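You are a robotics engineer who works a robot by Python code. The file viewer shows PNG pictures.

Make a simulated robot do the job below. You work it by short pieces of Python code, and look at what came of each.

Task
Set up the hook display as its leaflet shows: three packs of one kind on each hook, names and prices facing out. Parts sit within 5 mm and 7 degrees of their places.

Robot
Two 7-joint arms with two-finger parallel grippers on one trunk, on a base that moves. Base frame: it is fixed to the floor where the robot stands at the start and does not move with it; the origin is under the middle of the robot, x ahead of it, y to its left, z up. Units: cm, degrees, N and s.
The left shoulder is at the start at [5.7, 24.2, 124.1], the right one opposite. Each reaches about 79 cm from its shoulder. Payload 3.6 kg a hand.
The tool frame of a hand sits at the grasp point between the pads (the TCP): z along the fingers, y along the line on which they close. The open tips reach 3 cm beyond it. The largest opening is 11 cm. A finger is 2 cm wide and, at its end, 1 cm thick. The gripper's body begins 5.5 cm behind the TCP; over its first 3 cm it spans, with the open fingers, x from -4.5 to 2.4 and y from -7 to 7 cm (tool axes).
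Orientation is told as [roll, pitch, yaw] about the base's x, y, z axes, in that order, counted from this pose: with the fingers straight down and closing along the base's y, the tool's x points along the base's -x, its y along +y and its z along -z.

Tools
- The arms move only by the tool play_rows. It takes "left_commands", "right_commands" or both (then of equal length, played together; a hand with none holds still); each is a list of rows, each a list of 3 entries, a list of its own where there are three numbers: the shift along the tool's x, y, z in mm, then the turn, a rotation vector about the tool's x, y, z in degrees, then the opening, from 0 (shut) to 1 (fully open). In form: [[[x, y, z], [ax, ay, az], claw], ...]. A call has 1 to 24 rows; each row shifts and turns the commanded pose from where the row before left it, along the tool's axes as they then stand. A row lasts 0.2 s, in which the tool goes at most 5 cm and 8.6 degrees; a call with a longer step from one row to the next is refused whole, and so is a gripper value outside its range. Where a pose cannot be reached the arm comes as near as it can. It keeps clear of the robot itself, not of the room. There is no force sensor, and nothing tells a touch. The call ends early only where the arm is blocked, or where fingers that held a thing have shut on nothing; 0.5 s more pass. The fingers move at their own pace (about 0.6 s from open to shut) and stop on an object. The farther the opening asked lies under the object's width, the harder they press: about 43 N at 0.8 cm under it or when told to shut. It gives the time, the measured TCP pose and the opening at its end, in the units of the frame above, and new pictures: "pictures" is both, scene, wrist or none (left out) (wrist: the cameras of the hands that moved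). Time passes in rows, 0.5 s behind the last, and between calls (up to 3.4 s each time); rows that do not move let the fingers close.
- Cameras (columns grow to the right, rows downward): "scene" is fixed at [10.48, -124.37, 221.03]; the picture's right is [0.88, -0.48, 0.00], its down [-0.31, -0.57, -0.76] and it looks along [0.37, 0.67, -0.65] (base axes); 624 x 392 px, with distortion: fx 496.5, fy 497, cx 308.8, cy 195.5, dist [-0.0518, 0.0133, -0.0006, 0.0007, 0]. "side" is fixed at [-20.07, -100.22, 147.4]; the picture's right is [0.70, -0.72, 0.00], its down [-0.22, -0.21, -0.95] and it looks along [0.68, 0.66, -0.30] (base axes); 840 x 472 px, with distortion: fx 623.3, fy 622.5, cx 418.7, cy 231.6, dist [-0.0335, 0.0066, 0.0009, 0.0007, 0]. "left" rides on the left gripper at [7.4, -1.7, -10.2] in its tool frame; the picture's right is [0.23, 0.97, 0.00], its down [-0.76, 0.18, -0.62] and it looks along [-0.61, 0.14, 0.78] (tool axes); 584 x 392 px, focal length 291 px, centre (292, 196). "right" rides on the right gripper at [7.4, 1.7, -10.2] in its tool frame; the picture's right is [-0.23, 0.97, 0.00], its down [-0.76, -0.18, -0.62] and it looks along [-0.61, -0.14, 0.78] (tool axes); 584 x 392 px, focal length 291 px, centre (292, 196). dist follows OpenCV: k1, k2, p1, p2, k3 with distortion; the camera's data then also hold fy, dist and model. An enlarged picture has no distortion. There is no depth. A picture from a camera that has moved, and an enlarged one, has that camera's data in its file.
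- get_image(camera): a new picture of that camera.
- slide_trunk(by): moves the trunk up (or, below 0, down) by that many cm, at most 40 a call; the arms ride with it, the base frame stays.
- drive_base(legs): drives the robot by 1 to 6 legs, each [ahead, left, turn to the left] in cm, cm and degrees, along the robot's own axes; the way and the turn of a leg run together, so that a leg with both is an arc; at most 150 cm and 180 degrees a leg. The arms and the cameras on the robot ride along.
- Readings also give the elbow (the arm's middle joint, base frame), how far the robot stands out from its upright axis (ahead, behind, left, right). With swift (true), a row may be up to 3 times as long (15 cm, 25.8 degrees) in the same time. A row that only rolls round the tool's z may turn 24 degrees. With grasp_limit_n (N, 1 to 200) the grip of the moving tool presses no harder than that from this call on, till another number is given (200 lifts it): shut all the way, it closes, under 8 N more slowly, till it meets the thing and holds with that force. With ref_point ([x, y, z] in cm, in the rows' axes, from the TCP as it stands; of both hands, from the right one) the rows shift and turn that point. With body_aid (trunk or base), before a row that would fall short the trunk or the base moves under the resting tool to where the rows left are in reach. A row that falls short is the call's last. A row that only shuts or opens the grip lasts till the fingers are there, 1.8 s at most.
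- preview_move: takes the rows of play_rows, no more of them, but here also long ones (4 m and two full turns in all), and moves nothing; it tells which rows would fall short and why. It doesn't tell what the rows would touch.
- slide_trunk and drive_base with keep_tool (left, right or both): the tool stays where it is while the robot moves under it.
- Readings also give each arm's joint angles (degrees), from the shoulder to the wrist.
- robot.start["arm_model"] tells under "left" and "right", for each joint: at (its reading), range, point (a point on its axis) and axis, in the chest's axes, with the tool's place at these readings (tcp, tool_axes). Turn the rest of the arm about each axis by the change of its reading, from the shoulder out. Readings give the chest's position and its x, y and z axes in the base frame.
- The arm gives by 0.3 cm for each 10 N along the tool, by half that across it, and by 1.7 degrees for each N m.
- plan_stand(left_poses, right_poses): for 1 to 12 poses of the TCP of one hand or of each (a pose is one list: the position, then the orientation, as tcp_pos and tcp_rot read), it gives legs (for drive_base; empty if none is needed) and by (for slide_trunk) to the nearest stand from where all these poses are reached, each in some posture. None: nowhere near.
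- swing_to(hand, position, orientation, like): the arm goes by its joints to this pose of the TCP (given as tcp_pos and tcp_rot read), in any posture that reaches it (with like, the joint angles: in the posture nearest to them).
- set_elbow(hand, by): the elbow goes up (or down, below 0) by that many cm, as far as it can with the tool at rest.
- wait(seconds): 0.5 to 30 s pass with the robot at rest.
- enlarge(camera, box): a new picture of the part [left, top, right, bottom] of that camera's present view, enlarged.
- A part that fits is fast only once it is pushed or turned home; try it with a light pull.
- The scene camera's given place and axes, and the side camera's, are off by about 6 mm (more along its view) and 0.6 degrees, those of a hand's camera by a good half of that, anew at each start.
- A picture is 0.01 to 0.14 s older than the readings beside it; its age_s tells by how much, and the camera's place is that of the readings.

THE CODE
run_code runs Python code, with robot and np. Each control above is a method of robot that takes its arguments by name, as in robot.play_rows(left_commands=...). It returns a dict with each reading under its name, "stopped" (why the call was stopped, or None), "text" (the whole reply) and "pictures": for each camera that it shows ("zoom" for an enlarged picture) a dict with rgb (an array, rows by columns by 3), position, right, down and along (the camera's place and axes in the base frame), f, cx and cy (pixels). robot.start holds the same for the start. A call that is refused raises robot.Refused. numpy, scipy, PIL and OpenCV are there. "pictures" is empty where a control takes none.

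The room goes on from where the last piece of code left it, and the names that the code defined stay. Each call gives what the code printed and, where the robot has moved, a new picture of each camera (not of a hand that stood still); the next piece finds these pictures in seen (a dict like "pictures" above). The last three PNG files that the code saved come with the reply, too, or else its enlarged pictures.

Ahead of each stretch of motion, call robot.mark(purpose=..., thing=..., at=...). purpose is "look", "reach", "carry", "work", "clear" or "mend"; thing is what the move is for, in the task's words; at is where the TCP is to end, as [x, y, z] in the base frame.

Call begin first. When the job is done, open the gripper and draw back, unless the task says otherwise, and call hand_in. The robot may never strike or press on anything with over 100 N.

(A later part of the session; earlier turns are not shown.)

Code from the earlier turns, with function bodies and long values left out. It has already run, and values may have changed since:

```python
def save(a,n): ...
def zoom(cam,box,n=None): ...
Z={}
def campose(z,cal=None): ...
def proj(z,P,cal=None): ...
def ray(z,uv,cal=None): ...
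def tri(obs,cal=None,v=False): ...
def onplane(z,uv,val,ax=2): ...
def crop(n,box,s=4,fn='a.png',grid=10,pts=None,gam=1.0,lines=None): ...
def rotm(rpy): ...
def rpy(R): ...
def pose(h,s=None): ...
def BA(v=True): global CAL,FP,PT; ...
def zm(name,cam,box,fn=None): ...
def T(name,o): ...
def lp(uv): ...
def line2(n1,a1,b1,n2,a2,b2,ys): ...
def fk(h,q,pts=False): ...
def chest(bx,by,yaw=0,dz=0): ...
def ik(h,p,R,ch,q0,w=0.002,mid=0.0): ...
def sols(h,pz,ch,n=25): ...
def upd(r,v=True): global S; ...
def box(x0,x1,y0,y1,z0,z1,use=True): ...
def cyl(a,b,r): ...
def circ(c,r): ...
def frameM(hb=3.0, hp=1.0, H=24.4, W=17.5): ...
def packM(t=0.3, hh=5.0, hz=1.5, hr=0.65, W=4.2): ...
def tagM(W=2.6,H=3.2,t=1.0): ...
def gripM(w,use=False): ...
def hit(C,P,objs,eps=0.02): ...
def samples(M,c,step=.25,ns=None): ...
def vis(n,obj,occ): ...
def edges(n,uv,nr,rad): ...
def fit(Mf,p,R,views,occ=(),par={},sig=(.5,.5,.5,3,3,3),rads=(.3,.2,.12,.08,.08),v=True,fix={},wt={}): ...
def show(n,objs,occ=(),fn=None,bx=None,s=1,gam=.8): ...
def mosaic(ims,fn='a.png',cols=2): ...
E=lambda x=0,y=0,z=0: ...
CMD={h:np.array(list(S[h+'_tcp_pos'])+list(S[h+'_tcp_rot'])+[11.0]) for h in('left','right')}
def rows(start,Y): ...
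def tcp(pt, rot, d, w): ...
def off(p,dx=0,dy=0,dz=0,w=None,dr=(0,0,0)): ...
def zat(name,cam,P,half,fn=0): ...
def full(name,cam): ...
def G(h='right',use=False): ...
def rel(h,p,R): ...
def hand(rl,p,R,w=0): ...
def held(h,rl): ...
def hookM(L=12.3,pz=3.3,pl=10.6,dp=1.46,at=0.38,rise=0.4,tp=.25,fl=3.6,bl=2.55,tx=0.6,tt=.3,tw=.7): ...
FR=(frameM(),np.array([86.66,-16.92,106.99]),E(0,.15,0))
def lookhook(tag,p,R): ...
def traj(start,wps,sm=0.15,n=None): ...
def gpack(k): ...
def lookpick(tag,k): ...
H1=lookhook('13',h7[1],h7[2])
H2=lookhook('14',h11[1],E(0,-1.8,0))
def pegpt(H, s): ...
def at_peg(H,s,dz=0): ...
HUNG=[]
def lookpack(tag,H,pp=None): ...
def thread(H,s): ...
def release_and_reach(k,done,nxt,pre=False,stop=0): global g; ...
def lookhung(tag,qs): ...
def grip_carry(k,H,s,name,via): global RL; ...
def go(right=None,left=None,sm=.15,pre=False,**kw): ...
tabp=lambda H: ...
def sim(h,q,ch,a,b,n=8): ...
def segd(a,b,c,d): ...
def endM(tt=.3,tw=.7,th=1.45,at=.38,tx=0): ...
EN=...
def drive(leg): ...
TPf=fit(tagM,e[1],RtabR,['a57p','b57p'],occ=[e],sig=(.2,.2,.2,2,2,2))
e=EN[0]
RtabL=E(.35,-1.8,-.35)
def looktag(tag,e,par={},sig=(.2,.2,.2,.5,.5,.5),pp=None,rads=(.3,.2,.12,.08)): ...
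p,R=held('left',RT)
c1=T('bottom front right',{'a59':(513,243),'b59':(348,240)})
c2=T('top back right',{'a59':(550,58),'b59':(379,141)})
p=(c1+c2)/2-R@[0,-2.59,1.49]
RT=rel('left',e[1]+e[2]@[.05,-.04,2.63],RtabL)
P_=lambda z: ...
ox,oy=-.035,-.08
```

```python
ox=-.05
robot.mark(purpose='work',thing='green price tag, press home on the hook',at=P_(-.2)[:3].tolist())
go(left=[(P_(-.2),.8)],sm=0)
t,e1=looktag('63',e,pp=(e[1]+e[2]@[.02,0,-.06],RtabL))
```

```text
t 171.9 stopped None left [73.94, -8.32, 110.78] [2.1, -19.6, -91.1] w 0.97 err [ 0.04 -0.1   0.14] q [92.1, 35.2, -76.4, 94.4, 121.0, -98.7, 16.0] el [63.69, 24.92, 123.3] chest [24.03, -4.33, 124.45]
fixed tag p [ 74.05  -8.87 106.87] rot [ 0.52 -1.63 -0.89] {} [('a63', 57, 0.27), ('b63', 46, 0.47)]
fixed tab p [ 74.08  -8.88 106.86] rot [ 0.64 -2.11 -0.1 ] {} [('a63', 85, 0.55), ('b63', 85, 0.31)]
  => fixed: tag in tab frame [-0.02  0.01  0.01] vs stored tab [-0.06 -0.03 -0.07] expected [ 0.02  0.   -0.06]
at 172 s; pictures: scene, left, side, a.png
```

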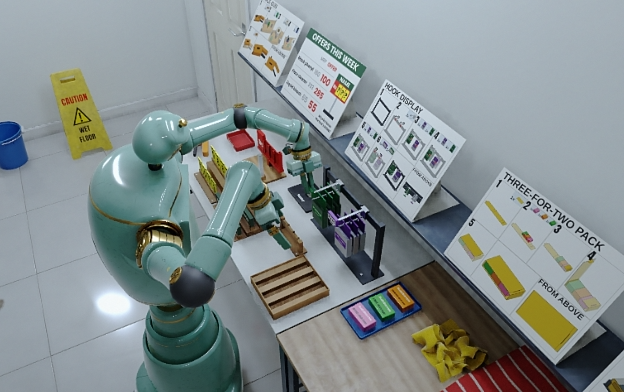

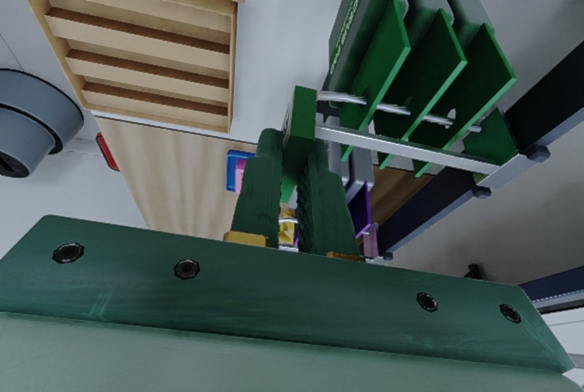

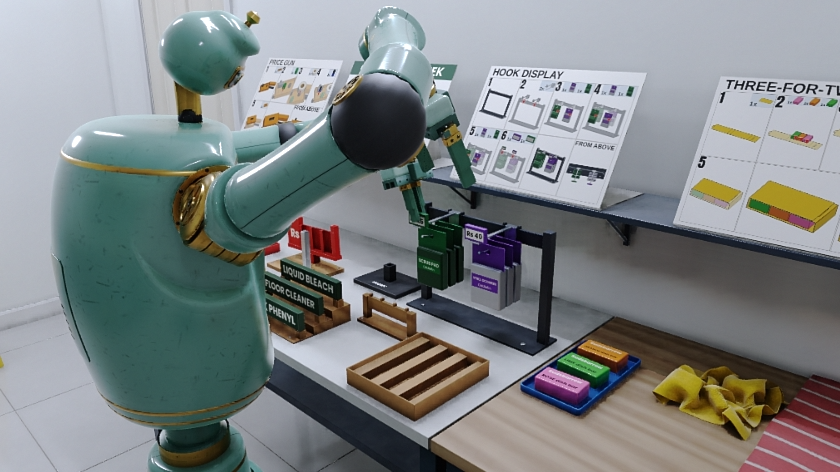

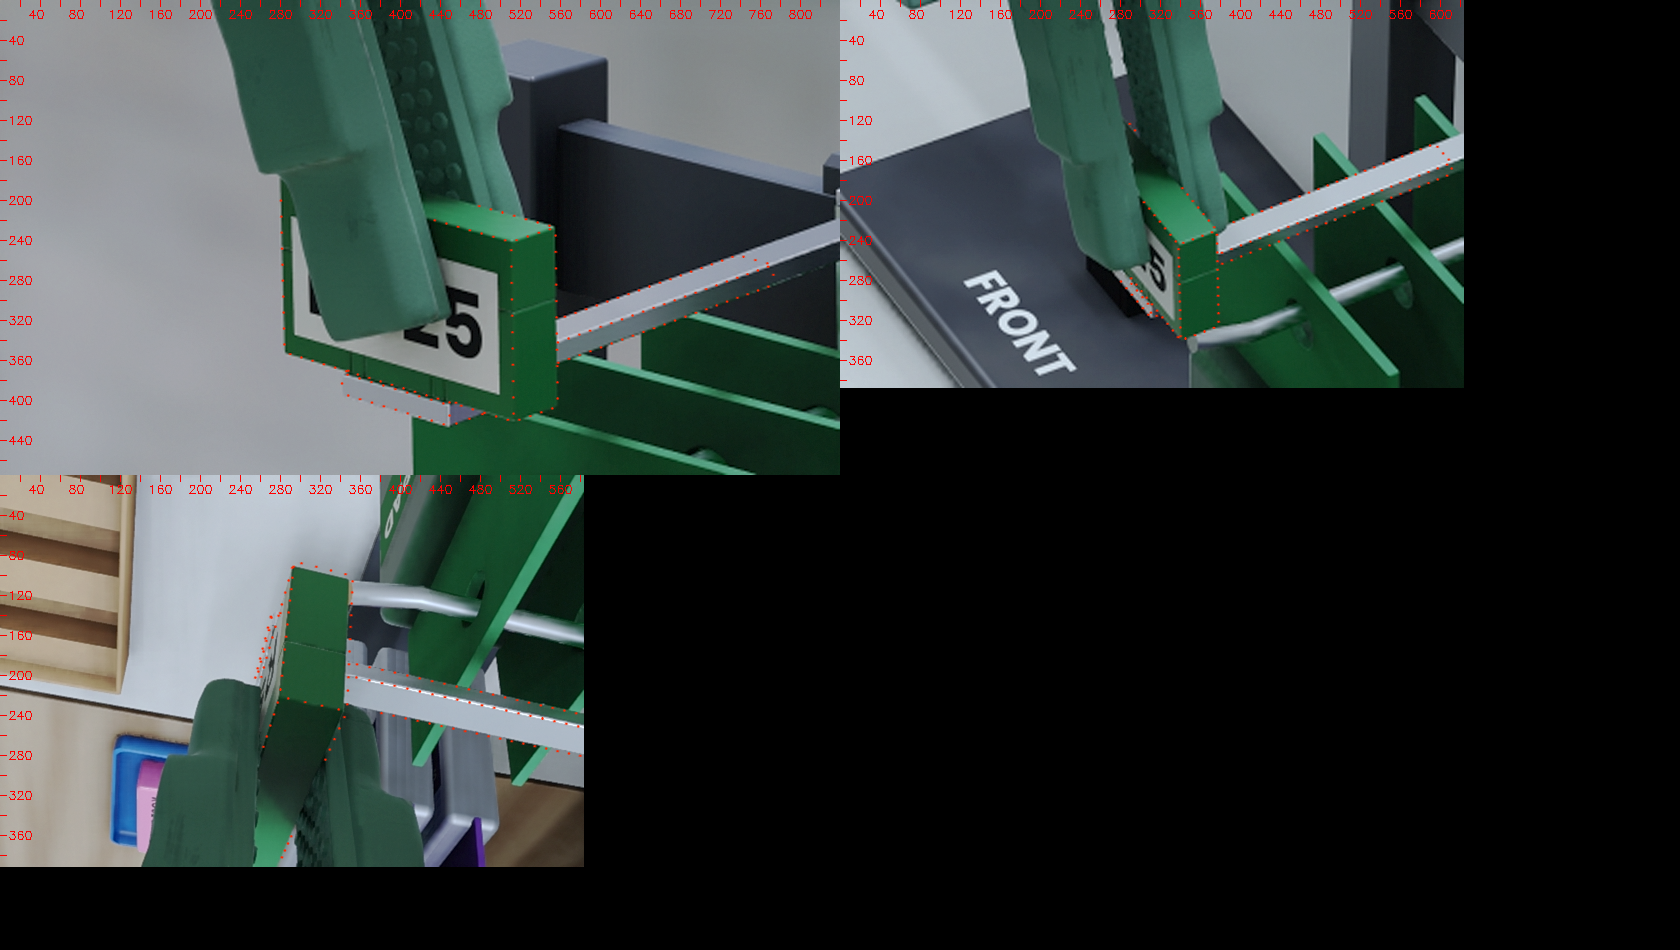

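```python
c=CMD['left'].copy(); endL=np.array([63,20,123,0,-20,-60,11])
robot.mark(purpose='clear',thing='green price tag',at=endL[:3].tolist())
go(left=[(off(c,w=3.2),.2)],sm=0)
W=[(off(c,-.2,1,6,w=3.2),.6),(endL,1.5)]
go(left=W,pre=True); go(left=W)
objs={'hookL':H1,'hookR':H2,'tagG':(tagM(),EN[0][1],RtabL),'tagP':TPf,'P1':HUNG[0],'P2':HUNG[2],'P3':HUNG[4],'G1':HUNG[1],'G2':HUNG[3],'G3':HUNG[5]}
for s,y in(('L',-8.9),('R',-25)):
    zat('fa'+s,'side',[80,y,105],6.5); zat('fb'+s,'scene',[80,y,105],7.5)
for k,o in objs.items():
    s='L' if k in('hookL','tagG') or k[0]=='G' else 'R'; Mf=hookM if 'hook' in k else tagM if 'tag' in k else packM
    print(k,end=' '); objs[k]=fit(Mf,o[1],o[2],['fa'+s,'fb'+s],occ=[FR]+[v for j,v in objs.items() if j!=k],sig=(.2,.2,.2,2,2,3),rads=(.3,.2,.1,.08))
zat('fin','side',[80,-17,99],17,'b.png')
mosaic([show(n,list(objs.values()),[FR]) for n in('faL','fbL','faR','fbR')])
# has anything else moved?
now=robot.get_image(camera='scene')['pictures']['scene']['rgb']
zm('sc_gt2','scene',[215,122,295,184],0); full('lfin','left')
mosaic([Z['sc_gt']['rgb'],Z['sc_gt2']['rgb'],Z['scene0']['rgb'],now],'c.png')
```

```text
t 172.4 stopped None left [73.73, -8.37, 110.69] [2.1, -19.6, -91.1] w 3.14 err [-0.17 -0.15  0.05] q [91.9, 35.3, -76.4, 94.7, 120.7, -98.6, 16.0] el [63.79, 25.11, 123.07] chest [24.04, -4.34, 124.44]
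13 rows; max step [(np.float64(38.2), np.float64(3.9))] every row is in reach
t 175.4 stopped None left [62.94, 19.87, 123.06] [0.0, -20.0, -60.0] w 10.99 err [-0.06 -0.13  0.06] q [115.4, 87.3, -72.8, 126.8, 155.2, -121.3, 45.0] el [45.92, 46.74, 126.42] chest [24.02, -4.31, 124.44]
hookL p [ 85.83  -8.89 107.3 ] rot [ 0.21 -1.66 -0.15] {} [('faL', 212, 0.39), ('fbL', 273, 0.38)]
hookR p [ 85.8  -25.08 107.31] rot [ 0.13 -1.7  -0.14] {} [('faR', 207, 0.61), ('fbR', 281, 0.56)]
tagG p [ 74.07  -8.88 106.97] rot [ 0.08 -1.75 -0.64] {} [('faL', 105, 0.35), ('fbL', 98, 0.34)]
tagP p [ 74.1  -25.07 106.96] rot [ 0.02 -1.71 -0.74] {} [('faR', 98, 0.35), ('fbR', 102, 0.38)]
P1 p [ 83.99 -25.16 105.16] rot [ 0.79 -1.33 -0.2 ] {} [('faR', 105, 0.34), ('fbR', 132, 0.37)]
P2 p [ 81.2  -25.08 105.08] rot [ 0.2  -1.08 -0.16] {} [('faR', 101, 0.34), ('fbR', 136, 0.37)]
P3 p [ 78.44 -24.91 105.  ] rot [-0.74 -0.99 -0.03] {} [('faR', 107, 0.33), ('fbR', 117, 0.35)]
G1 p [ 83.93  -8.93 105.17] rot [ 0.31 -1.21  0.37] {} [('faL', 103, 0.34), ('fbL', 133, 0.36)]
G2 p [ 81.13  -8.79 105.08] rot [-0.5  -1.   -0.04] {} [('faL', 105, 0.35), ('fbL', 131, 0.36)]
G3 p [ 78.34  -8.83 105.  ] rot [-0.38 -1.08  0.02] {} [('faL', 129, 0.35), ('fbL', 124, 0.37)]
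at 175 s; pictures: scene, left, side, b.png, a.png, c.png
```

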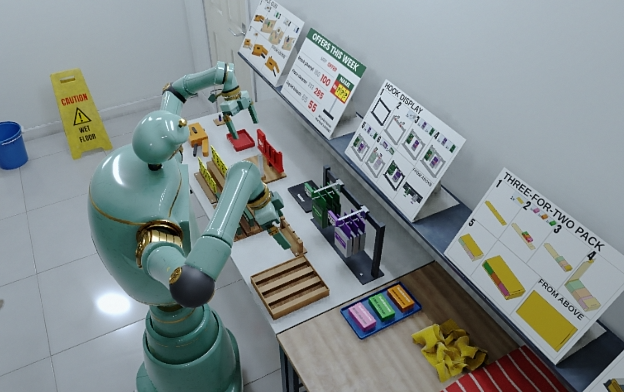

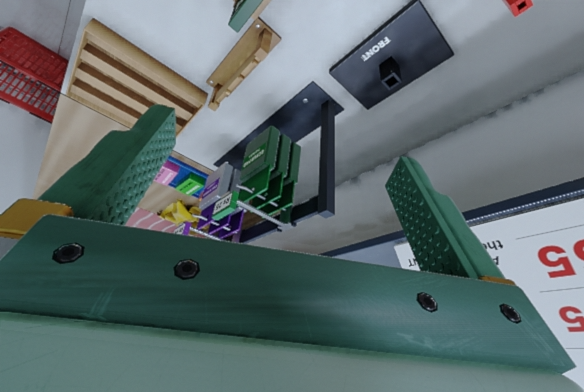

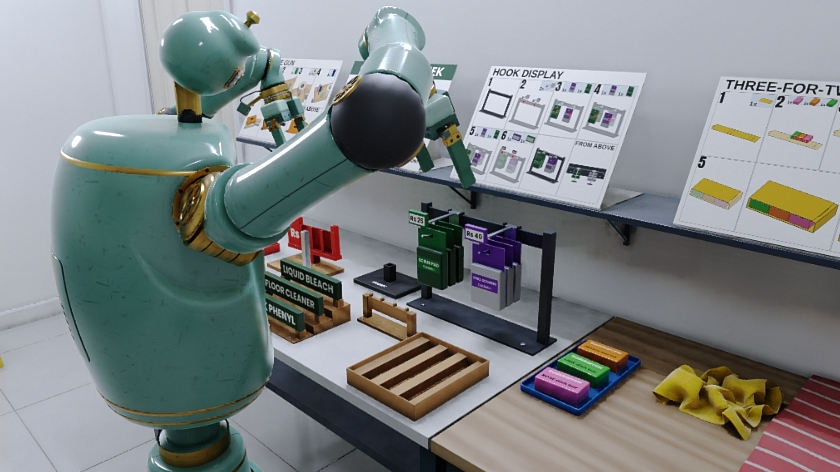

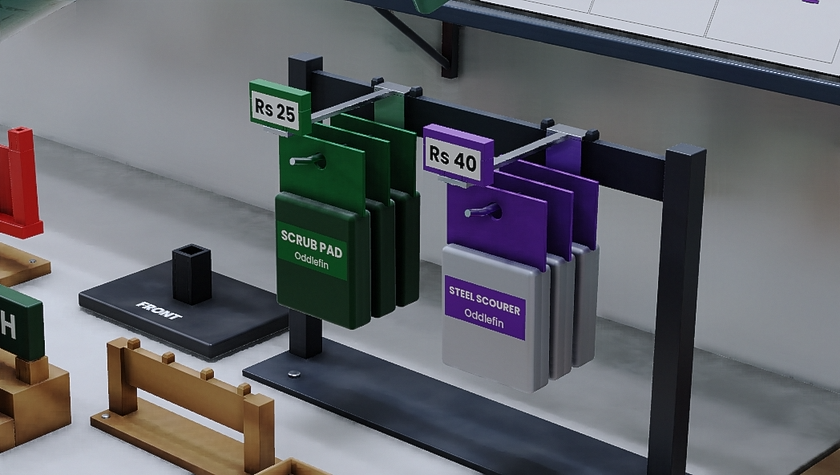

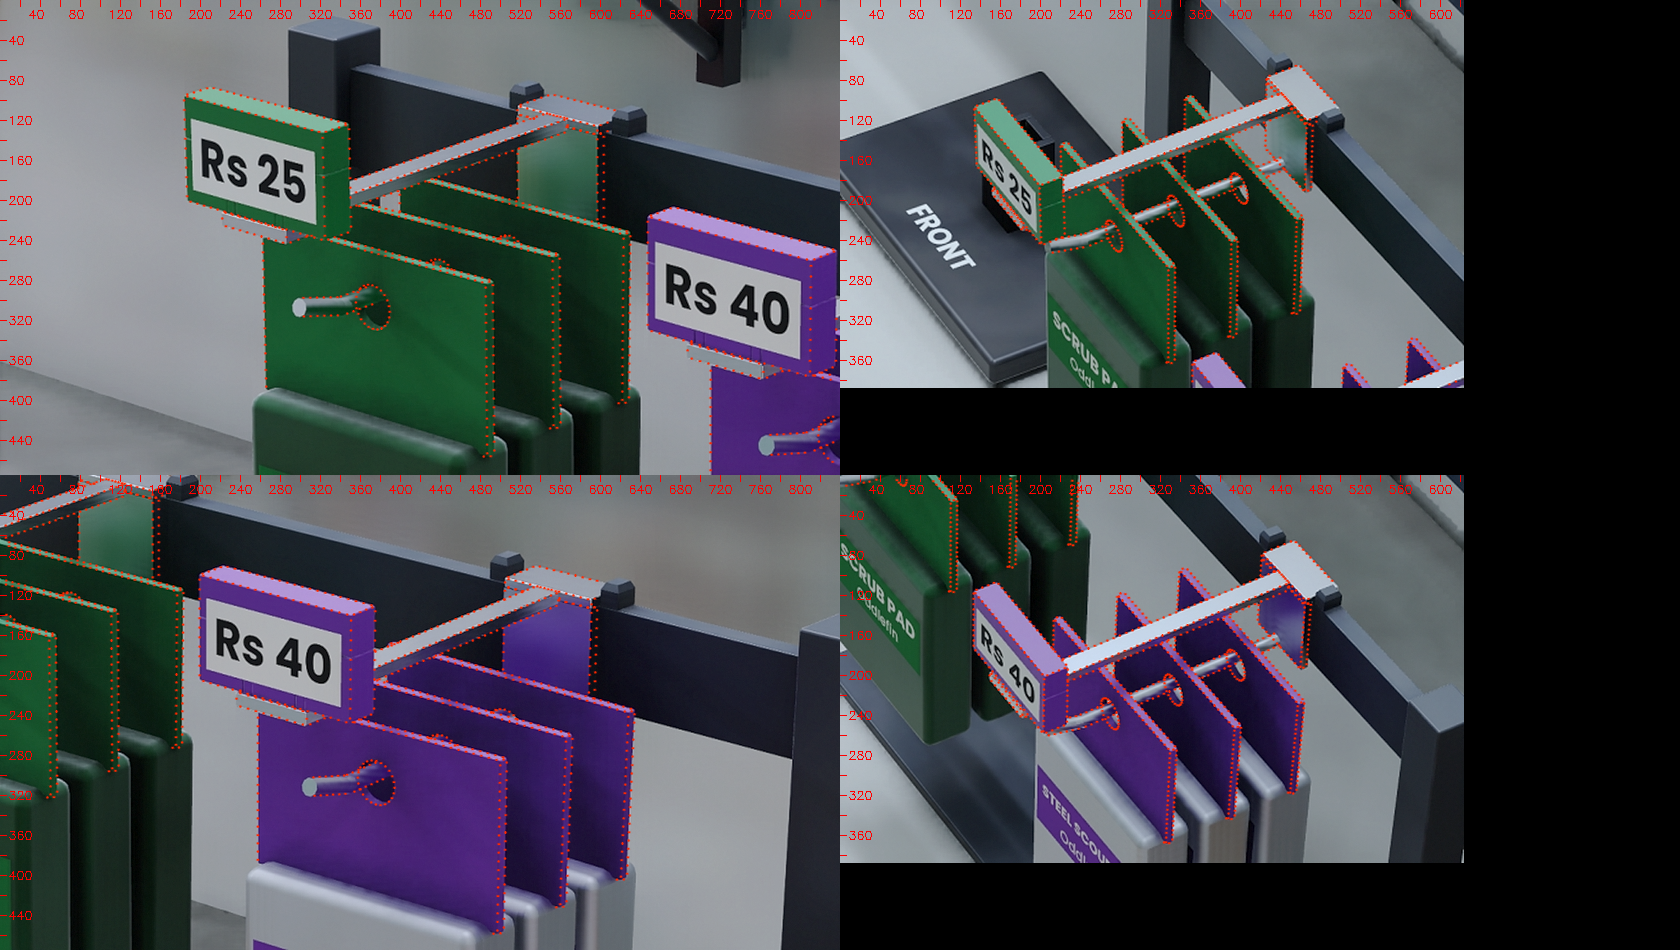

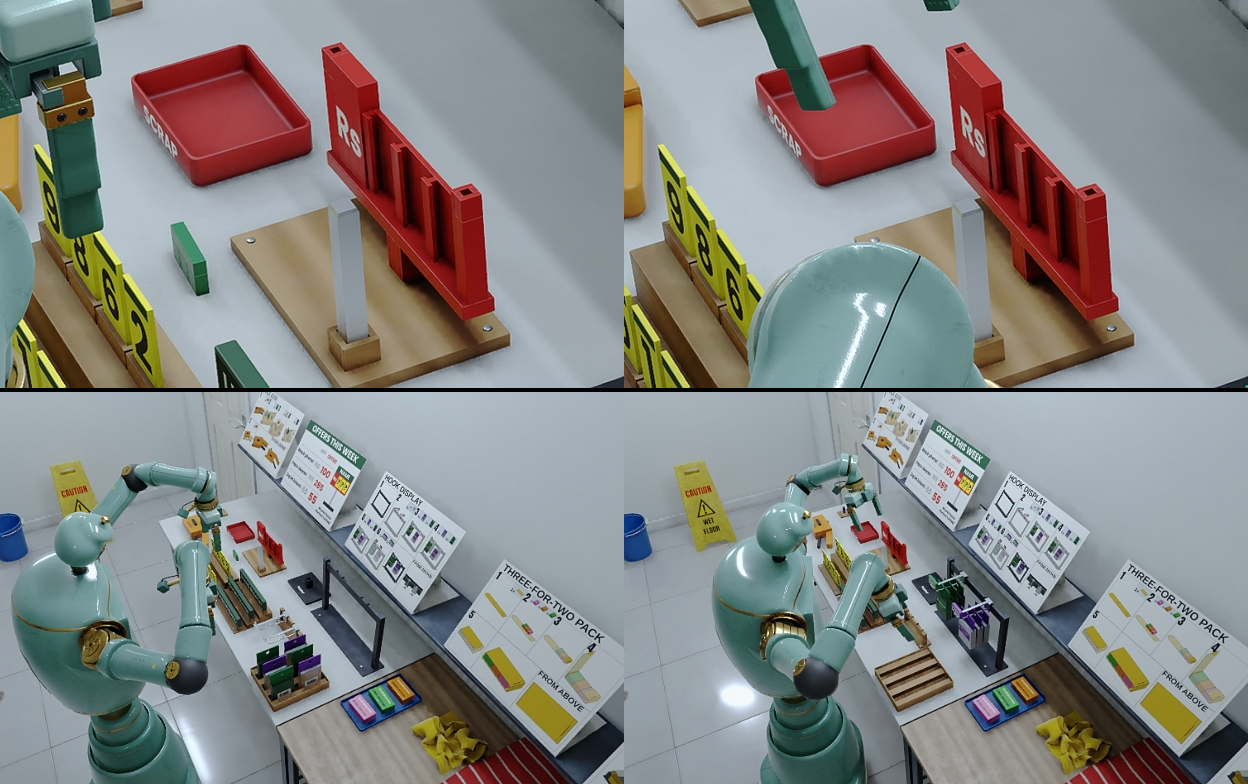

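Request:
hand_in()

```text
Handed in.
```

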